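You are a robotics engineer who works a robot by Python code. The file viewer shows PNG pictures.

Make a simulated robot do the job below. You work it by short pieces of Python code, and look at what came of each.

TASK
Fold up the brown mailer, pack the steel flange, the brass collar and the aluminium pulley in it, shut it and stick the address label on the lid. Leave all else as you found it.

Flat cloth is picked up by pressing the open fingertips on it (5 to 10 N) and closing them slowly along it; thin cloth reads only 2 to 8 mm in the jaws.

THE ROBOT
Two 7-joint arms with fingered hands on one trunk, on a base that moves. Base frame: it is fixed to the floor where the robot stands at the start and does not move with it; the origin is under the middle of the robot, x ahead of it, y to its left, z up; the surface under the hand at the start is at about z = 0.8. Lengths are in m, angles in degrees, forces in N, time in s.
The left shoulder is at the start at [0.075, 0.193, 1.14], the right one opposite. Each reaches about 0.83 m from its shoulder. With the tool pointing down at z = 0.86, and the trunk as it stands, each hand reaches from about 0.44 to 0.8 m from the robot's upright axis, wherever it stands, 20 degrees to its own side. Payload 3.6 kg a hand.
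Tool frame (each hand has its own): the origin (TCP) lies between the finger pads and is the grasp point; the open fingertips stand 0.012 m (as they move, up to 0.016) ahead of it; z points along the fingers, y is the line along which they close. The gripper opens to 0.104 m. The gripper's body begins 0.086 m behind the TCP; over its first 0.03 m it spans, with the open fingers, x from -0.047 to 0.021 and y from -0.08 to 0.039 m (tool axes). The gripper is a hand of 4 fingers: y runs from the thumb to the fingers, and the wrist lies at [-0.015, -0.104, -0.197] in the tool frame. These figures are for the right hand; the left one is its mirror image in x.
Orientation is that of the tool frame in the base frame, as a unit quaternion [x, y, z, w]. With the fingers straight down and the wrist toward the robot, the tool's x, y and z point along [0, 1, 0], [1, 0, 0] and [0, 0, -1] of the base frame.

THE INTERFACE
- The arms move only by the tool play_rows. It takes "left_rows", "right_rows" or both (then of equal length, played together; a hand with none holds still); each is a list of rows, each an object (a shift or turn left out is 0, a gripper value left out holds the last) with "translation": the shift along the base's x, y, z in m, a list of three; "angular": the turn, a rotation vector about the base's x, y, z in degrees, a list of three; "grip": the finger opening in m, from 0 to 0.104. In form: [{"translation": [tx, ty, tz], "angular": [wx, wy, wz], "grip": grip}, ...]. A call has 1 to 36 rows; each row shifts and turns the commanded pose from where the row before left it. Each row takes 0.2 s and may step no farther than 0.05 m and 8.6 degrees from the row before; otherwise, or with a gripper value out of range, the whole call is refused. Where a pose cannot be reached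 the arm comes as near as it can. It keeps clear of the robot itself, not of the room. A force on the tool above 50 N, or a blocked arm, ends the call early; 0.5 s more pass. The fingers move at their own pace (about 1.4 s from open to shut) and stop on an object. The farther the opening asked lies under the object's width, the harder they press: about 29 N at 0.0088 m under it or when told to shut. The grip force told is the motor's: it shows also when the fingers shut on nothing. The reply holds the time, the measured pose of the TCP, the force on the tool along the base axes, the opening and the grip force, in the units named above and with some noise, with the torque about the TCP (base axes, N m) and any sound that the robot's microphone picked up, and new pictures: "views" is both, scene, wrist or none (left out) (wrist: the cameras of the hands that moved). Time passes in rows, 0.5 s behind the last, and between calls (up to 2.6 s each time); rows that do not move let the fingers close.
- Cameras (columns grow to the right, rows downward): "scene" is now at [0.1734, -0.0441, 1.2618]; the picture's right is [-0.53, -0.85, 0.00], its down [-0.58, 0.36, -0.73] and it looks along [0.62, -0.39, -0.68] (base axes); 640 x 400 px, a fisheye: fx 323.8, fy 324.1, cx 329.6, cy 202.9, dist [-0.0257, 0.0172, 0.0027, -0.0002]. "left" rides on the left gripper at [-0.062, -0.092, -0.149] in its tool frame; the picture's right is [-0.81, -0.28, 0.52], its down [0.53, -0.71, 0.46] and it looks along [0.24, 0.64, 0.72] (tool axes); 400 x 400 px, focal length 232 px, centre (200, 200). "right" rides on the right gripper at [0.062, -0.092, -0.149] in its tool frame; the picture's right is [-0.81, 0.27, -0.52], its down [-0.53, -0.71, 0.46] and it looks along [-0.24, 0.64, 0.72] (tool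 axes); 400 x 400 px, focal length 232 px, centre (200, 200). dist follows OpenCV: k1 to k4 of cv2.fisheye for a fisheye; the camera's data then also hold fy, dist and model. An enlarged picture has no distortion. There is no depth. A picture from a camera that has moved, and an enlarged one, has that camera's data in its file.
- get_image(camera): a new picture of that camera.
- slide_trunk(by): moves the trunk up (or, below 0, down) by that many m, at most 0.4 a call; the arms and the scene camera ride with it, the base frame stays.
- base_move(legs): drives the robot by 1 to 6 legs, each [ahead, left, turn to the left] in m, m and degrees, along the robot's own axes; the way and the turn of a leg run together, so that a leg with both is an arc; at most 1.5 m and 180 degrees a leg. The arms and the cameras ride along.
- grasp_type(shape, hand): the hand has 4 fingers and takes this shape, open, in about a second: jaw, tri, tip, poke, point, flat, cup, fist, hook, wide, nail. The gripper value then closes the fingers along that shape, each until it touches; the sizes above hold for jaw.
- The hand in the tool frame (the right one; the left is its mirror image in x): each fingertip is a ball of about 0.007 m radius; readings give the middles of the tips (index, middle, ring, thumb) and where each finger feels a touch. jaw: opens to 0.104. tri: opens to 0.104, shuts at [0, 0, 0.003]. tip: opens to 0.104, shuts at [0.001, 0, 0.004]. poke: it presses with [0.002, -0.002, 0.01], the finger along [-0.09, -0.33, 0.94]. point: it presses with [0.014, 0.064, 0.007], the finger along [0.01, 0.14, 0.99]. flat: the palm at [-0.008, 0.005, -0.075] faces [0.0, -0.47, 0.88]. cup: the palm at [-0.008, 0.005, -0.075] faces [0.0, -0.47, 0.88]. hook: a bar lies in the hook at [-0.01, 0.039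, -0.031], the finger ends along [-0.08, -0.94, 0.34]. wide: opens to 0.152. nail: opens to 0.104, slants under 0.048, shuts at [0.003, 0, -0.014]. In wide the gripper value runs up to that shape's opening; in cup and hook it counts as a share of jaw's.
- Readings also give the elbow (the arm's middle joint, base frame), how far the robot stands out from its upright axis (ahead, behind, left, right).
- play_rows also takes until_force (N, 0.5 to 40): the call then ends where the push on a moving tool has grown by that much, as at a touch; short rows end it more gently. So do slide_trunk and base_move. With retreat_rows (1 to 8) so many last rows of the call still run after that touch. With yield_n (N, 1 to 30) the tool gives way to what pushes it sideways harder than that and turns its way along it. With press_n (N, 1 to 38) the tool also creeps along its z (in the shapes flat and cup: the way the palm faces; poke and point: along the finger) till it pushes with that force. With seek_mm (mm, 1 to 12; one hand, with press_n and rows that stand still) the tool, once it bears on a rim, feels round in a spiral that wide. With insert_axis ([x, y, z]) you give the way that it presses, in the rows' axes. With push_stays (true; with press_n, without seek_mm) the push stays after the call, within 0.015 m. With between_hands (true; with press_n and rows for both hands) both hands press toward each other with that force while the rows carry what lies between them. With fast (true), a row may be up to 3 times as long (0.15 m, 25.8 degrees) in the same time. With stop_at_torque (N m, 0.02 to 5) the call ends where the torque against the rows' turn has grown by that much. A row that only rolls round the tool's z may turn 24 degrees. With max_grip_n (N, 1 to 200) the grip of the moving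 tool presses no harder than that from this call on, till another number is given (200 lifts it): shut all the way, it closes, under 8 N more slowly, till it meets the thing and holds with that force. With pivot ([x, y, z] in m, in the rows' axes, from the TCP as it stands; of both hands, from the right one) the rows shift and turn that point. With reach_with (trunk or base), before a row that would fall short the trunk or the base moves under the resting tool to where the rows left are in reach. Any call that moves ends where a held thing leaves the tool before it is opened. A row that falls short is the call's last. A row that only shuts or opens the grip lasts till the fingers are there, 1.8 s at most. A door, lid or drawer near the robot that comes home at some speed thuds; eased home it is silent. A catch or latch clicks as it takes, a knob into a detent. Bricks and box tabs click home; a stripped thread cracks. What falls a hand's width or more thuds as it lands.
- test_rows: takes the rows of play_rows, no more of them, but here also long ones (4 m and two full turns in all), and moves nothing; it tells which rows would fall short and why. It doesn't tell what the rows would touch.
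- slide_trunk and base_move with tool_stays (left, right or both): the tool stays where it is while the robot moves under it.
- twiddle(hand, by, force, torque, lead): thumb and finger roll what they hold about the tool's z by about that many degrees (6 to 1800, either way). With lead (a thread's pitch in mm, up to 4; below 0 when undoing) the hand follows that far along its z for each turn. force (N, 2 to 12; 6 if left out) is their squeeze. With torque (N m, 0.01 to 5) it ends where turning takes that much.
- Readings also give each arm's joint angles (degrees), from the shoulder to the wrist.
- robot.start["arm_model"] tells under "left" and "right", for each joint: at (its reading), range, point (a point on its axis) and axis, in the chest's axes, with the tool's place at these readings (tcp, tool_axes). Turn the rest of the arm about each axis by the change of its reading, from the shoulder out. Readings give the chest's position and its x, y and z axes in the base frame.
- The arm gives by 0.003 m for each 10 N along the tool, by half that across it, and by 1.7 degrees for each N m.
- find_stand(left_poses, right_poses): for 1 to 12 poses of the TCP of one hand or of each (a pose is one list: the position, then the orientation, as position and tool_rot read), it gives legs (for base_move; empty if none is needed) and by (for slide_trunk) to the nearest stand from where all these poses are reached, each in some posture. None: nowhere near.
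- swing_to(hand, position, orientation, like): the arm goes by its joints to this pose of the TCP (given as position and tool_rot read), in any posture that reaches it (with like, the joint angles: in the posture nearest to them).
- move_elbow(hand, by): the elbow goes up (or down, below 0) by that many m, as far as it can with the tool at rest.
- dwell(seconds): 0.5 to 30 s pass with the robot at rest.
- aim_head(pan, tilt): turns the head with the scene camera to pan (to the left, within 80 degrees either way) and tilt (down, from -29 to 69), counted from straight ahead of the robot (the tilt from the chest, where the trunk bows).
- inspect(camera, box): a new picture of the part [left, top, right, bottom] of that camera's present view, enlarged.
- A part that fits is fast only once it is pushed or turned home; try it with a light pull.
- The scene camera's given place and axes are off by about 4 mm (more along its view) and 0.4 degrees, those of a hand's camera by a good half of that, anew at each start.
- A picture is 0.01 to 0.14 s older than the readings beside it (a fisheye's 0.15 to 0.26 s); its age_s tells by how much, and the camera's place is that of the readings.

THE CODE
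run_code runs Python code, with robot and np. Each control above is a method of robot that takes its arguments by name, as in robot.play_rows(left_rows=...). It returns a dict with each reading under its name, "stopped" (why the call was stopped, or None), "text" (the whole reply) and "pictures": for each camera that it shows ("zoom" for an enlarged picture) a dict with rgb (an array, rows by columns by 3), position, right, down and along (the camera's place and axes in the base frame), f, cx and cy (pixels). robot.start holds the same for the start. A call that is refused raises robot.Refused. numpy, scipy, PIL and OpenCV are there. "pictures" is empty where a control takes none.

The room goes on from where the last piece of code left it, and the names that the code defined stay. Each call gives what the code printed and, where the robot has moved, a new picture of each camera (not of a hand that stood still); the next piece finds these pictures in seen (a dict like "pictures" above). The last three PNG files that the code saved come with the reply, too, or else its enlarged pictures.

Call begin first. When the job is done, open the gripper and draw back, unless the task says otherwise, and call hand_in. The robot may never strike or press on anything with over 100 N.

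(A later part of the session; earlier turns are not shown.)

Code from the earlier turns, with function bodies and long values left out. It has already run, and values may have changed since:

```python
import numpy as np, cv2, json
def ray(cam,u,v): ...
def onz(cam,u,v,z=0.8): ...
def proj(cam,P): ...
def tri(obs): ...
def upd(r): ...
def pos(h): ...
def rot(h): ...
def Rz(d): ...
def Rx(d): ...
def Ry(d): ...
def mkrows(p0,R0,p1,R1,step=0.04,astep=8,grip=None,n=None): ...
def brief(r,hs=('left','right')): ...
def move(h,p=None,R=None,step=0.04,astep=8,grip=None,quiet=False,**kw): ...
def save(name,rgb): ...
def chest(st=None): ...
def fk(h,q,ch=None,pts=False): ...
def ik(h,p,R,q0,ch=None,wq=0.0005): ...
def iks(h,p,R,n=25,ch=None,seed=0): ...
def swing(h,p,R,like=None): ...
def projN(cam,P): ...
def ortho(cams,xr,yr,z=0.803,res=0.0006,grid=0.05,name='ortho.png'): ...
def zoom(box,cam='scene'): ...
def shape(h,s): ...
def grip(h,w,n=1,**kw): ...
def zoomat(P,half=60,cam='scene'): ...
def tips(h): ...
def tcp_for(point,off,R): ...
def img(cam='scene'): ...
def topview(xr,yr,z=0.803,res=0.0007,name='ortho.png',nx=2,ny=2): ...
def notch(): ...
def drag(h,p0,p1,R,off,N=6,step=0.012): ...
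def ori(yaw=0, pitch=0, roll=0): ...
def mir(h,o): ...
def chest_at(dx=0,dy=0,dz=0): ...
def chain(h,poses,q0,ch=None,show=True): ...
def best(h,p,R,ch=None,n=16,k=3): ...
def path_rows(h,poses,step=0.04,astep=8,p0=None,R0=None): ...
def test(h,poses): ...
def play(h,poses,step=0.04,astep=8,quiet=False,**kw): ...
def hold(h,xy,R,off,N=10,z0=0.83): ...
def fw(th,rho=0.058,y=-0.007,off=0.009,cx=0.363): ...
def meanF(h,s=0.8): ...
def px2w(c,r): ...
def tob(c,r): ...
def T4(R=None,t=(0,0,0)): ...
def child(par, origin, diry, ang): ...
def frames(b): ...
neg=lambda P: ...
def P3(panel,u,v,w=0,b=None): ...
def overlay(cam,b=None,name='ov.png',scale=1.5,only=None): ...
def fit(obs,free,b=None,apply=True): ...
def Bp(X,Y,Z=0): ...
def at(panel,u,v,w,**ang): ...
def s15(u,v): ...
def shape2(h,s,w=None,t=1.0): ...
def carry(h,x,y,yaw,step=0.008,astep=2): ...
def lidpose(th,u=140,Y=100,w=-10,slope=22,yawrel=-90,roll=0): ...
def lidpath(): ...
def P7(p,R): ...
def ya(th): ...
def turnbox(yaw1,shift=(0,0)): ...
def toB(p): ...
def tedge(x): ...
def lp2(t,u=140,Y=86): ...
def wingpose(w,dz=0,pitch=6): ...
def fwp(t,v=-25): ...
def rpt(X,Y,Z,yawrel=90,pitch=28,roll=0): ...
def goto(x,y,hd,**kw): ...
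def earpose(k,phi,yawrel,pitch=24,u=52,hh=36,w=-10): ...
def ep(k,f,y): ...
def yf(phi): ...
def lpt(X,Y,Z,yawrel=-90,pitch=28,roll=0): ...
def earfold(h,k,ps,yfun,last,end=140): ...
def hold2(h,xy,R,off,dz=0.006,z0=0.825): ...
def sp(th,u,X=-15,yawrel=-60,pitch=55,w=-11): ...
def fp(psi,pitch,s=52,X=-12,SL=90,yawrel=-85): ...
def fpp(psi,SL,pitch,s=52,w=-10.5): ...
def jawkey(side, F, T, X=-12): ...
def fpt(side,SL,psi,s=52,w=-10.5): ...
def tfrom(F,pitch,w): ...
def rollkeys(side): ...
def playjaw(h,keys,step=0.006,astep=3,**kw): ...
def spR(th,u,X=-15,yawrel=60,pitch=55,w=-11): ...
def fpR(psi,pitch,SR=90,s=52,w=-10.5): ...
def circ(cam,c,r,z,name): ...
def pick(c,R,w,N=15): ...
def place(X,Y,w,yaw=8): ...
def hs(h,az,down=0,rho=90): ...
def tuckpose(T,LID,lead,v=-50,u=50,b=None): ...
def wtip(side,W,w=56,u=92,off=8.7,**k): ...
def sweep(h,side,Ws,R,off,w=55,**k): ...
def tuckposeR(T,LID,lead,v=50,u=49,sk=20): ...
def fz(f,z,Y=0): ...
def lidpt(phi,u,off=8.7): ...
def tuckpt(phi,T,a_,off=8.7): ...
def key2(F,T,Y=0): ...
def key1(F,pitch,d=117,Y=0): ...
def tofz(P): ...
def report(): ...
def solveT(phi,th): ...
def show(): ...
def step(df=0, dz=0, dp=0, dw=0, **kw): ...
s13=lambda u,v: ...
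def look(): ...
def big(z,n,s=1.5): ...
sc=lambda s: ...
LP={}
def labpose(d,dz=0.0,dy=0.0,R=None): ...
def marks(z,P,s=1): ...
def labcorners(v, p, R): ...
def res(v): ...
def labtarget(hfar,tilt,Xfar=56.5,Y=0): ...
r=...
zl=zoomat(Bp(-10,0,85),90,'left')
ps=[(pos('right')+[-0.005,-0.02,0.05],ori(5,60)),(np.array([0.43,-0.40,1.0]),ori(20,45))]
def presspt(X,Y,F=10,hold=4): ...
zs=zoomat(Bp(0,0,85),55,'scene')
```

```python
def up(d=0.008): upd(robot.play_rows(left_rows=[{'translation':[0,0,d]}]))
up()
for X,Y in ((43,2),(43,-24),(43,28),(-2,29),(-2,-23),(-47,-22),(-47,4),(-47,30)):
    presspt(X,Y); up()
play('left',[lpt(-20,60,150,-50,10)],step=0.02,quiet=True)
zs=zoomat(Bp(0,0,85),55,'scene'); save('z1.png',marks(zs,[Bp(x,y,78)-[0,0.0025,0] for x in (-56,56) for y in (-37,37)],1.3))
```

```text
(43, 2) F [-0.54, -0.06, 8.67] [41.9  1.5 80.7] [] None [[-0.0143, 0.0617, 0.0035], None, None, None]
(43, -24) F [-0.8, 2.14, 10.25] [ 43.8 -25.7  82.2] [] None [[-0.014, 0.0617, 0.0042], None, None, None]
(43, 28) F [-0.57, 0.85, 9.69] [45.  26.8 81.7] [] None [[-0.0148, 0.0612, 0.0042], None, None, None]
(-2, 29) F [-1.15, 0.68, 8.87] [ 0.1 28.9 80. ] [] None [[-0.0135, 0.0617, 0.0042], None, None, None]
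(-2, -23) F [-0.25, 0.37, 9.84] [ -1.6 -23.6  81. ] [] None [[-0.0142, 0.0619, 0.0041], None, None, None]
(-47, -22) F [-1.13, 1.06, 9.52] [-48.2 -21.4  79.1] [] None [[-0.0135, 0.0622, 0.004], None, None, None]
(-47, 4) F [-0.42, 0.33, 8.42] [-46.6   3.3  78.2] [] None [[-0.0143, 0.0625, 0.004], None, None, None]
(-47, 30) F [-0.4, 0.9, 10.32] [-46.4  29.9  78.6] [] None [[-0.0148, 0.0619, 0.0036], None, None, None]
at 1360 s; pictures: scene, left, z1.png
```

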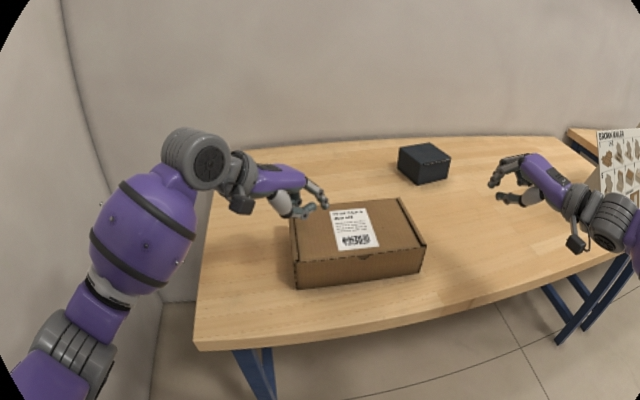

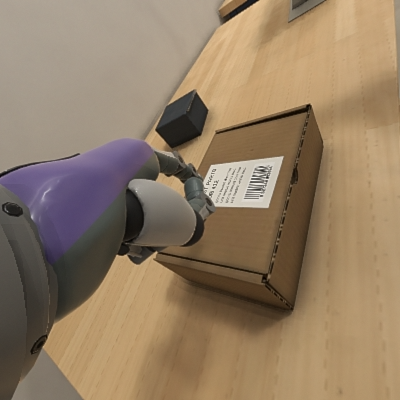

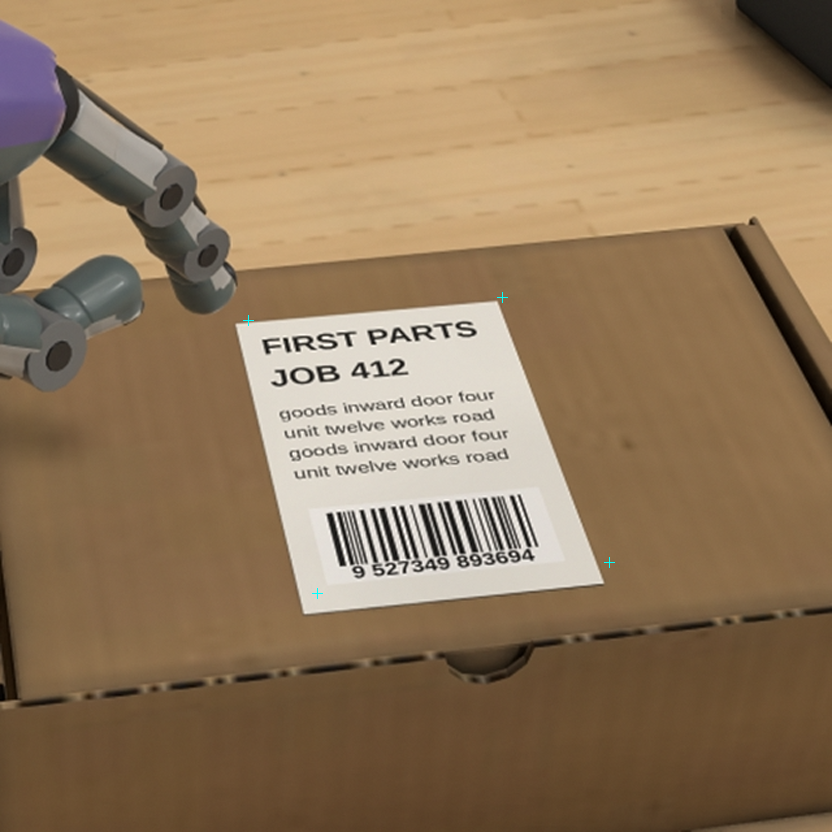

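```python
Z0=zs
play('left',[lpt(-40,-15,96,-50,10)],step=0.015,quiet=True)
r=upd(robot.play_rows(left_rows=[{'translation':[0,0,-0.001]}]*18,until_force=2))
r=upd(robot.play_rows(left_rows=[{'translation':[0,0,-0.0005]}]+[{}]*3)); print(r['left_mean force'],toB(tips('left')[0]).round(1))
for i in range(3):
    r=upd(robot.play_rows(left_rows=[{'translation':[0,0.002,0]}]*4+[{}]*3)); print(r['left_mean force'],toB(tips('left')[0]).round(1),r.get('left_touch'))
up(0.012)
play('left',[lpt(-20,60,150,-50,10)],step=0.02,quiet=True)
zs=zoomat(Bp(0,0,85),55,'scene'); save('z1.png',marks(zs,[Bp(x,y,78)-[0,0.0025,0] for x in (-56,56) for y in (-37,37)],1.3))
```

```text
[0.49, 0.74, 2.4] [-38.1 -13.6  81.8]
[-0.1, -1.4, 3.0] [-39.7  -6.7  80.4] [[-0.0138, 0.0628, 0.0054], None, None, None]
[0.46, -1.94, 3.17] [-39.2   1.9  79.9] [[-0.0137, 0.0608, 0.0053], None, None, None]
[-0.21, -2.35, 3.33] [-39.8   9.6  80.4] [[-0.0139, 0.0618, 0.0046], None, None, None]
at 1374 s; pictures: scene, left, z1.png
```

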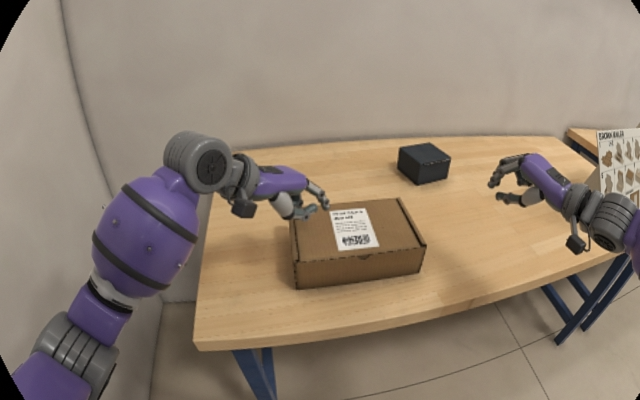

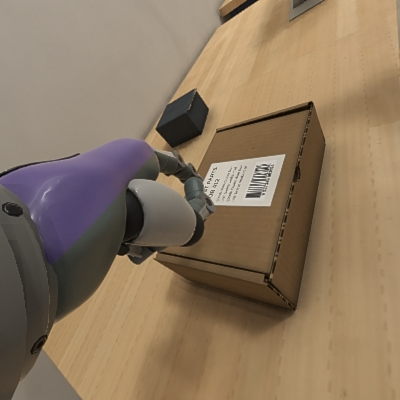

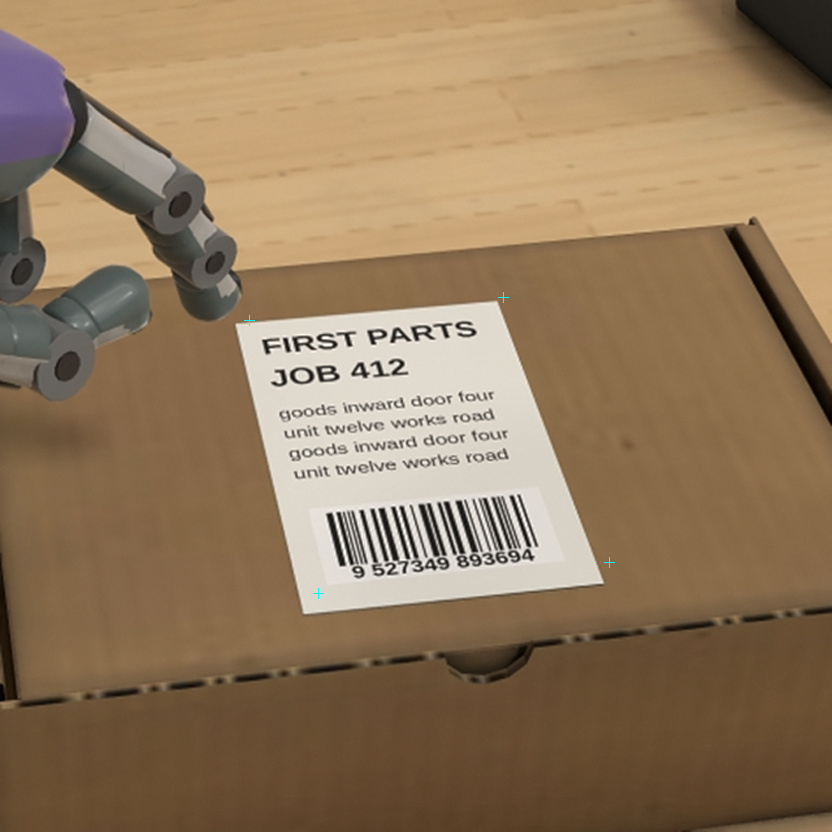

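```python
play('left',[lpt(-2,3,95,-50,10)],step=0.015,quiet=True)
r=upd(robot.play_rows(left_rows=[{'translation':[0,0,-0.002]}]*10,until_force=3))
r=upd(robot.play_rows(left_rows=[{'translation':[0,0,-0.0015]}]*5+[{}]*3)); print(r['left_mean force'])
if r['left_mean force'][2]<12.5: r=upd(robot.play_rows(left_rows=[{'translation':[0,0,-0.001]}]*2+[{}]*5)); print(r['left_mean force'],r.get('heard'))
zs=zoomat(Bp(0,0,85),55,'scene'); save('z1.png',marks(zs,[],1.3))
upd(robot.play_rows(left_rows=[{'translation':[0,0,0.005]}]*4))
ps=[lpt(-10,60,170,-50,10),(np.array([0.36,0.20,1.03]),ori(-30,25))]
if 'every row' in test('left',ps): play('left',ps,step=0.03,astep=6)
shape2('left','jaw',0.1); shape2('right','jaw',0.1)
```

```text
[-1.22, 2.36, 9.14]
[-0.66, 1.97, 11.22] None
every row is in reach
left fingertips at the last pose, as now bent (base frame): [[0.4, 0.163, 1.054], [0.339, 0.225, 1.08], [0.343, 0.24, 1.083], [0.366, 0.177, 1.068]]
left p [0.3617 0.2012 1.0312] F [-0.1, -0.5, 1.0] w 0.0961 gF 0.1 J [49.3, 52.6, 2.4, 126.0, 66.6, -68.2, 4.7]
  >> left joints allow a turn about the tool's z of: [190.0, -70.0]
   err [0.0017 0.0012 0.0012] 0.3
left jaw 0.0981 [[-0.0054, 0.0574, 0.0037], [0.0112, 0.0563, 0.0037], [0.0272, 0.058, 0.0009], [0.0003, -0.0576, 0.0016]]
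right jaw 0.0978 [[0.0064, 0.0546, 0.0037], [-0.0111, 0.0568, 0.0043], [-0.0265, 0.0575, 0.0011], [-0.0003, -0.0572, 0.0019]]
at 1393 s; pictures: scene, right, left, z1.png
```

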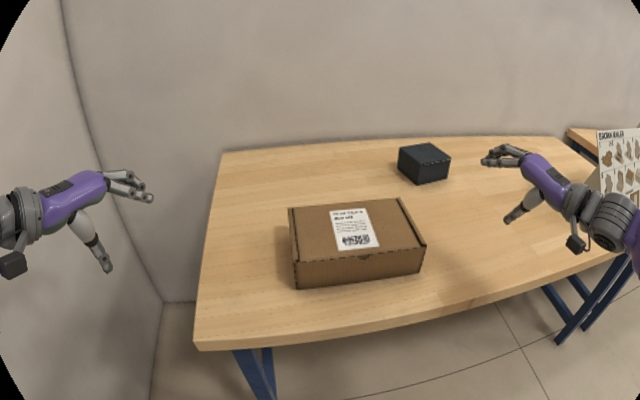

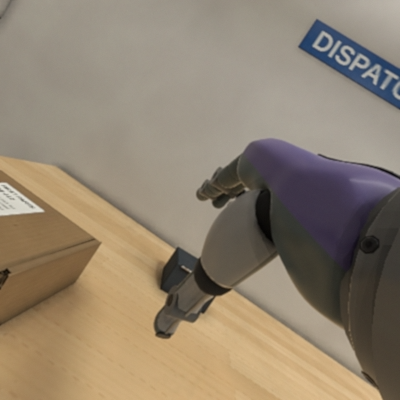

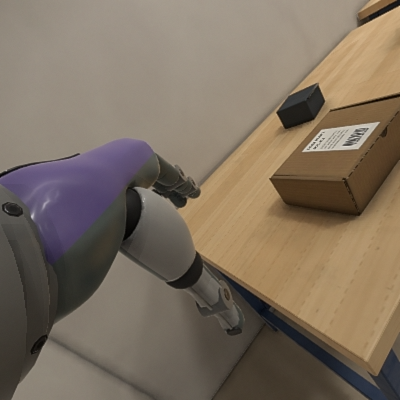

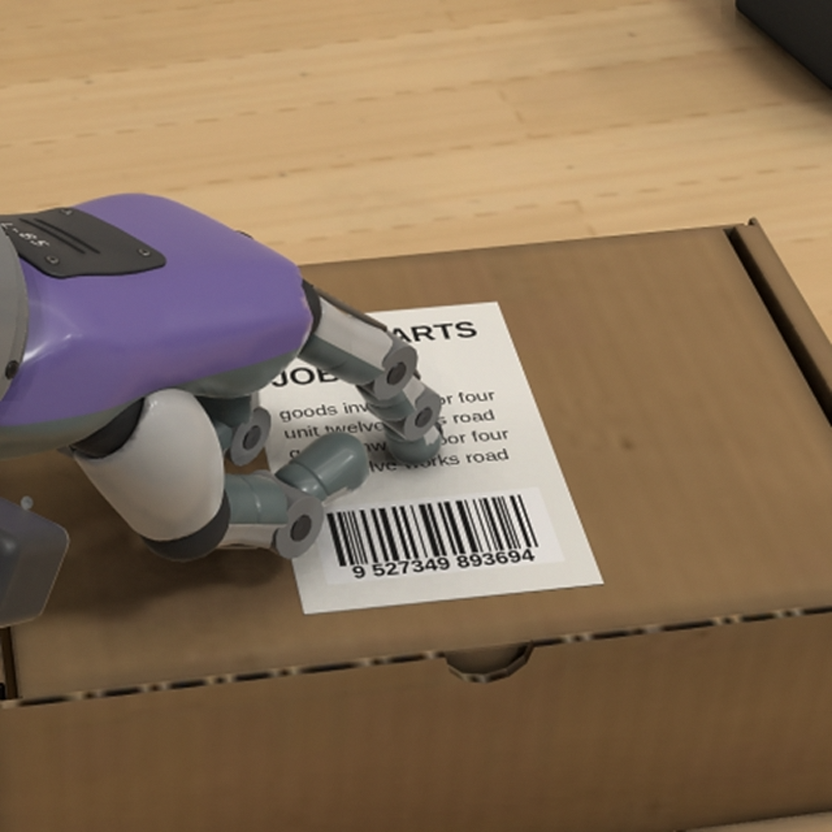

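```python
Za=zoomat(Bp(0,0,50),80,'scene')
r=upd(robot.dwell(seconds=20)); print(r.get('heard'))
Zb=zoomat(Bp(0,0,50),80,'scene'); save('z1.png',marks(Zb,[],1.4))
A=np.array(Za['rgb'],float); B=np.array(Zb['rgb'],float); print('mean diff',np.abs(cv2.GaussianBlur(A,(7,7),0)-cv2.GaussianBlur(B,(7,7),0)).mean(), np.abs(cv2.GaussianBlur(A,(7,7),0)-cv2.GaussianBlur(B,(7,7),0)).max())
zd=zoomat(np.array([0.8,-0.44,0.84]),45,'scene'); save('z2.png',marks(zd,[np.array([0.7485,-0.3925,0.8]),np.array([0.850,-0.365,0.8]),np.array([0.7775,-0.507,0.8]),LP['barL'],LP['barR']],1))
save('z3.png',np.array(robot.start['pictures']['scene']['rgb']).astype(np.uint8))
```

```text
None
mean diff 0.285040500164032 1.7841796875
at 1413 s; pictures: scene, z1.png, z2.png, z3.png
```

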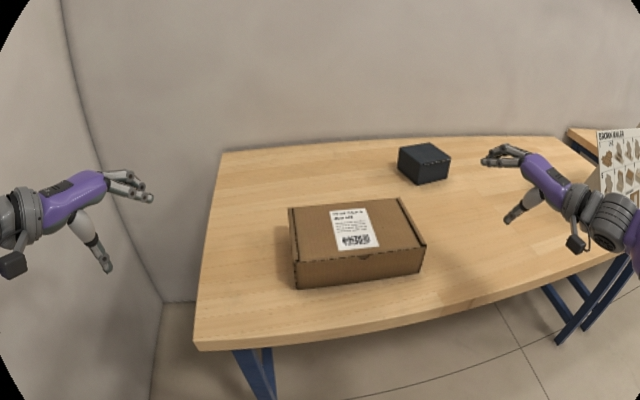

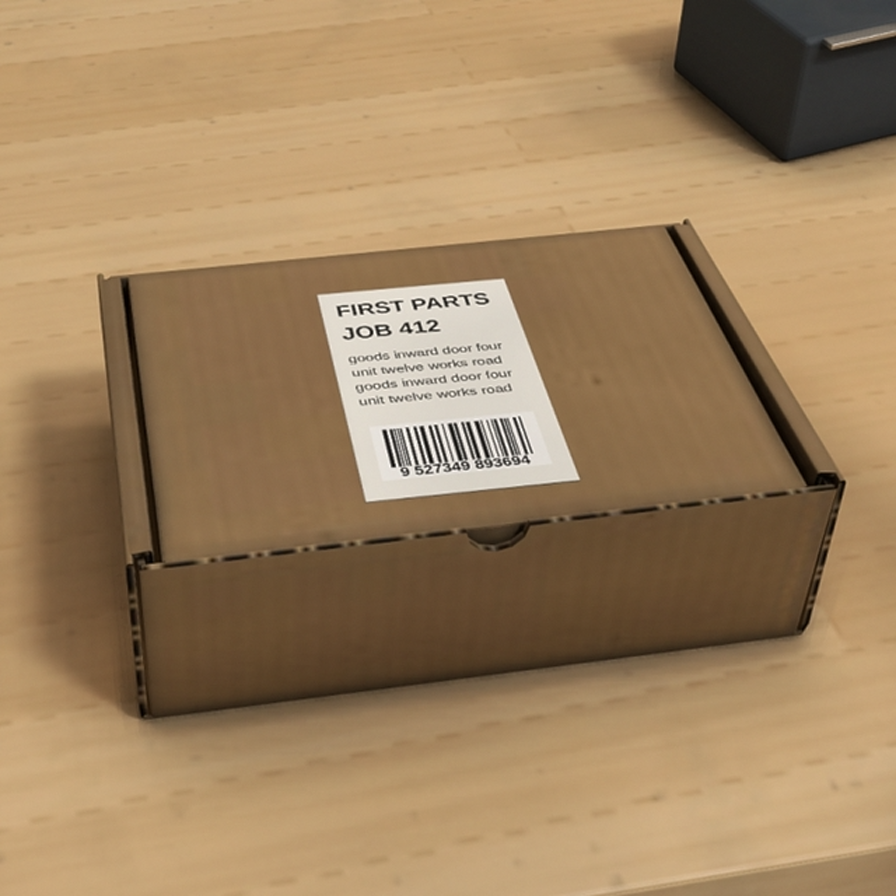

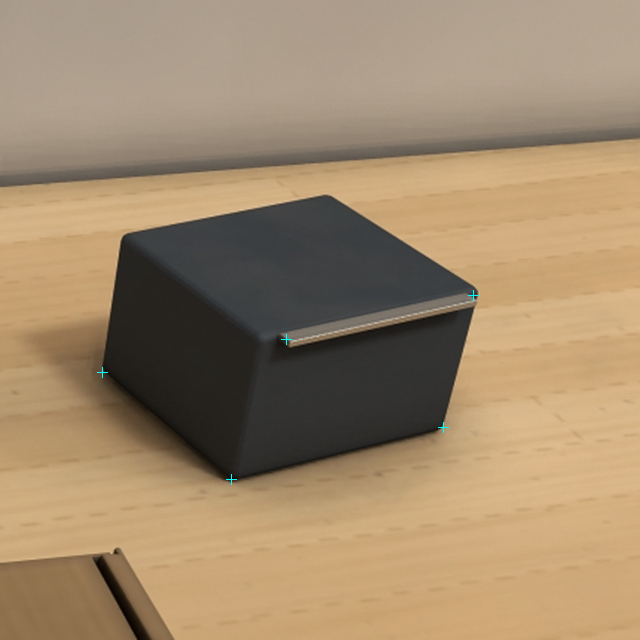

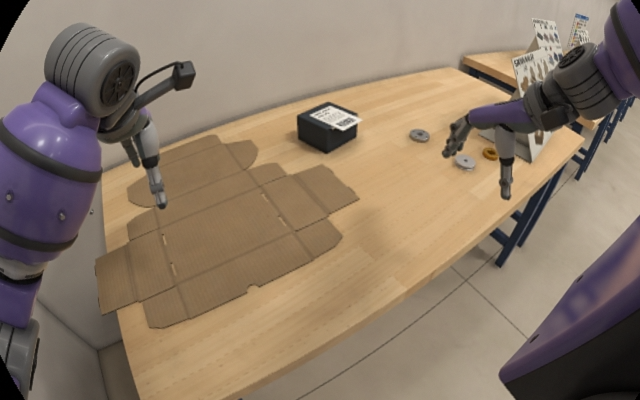

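Request:
hand_in()

```text
Handed in.
```

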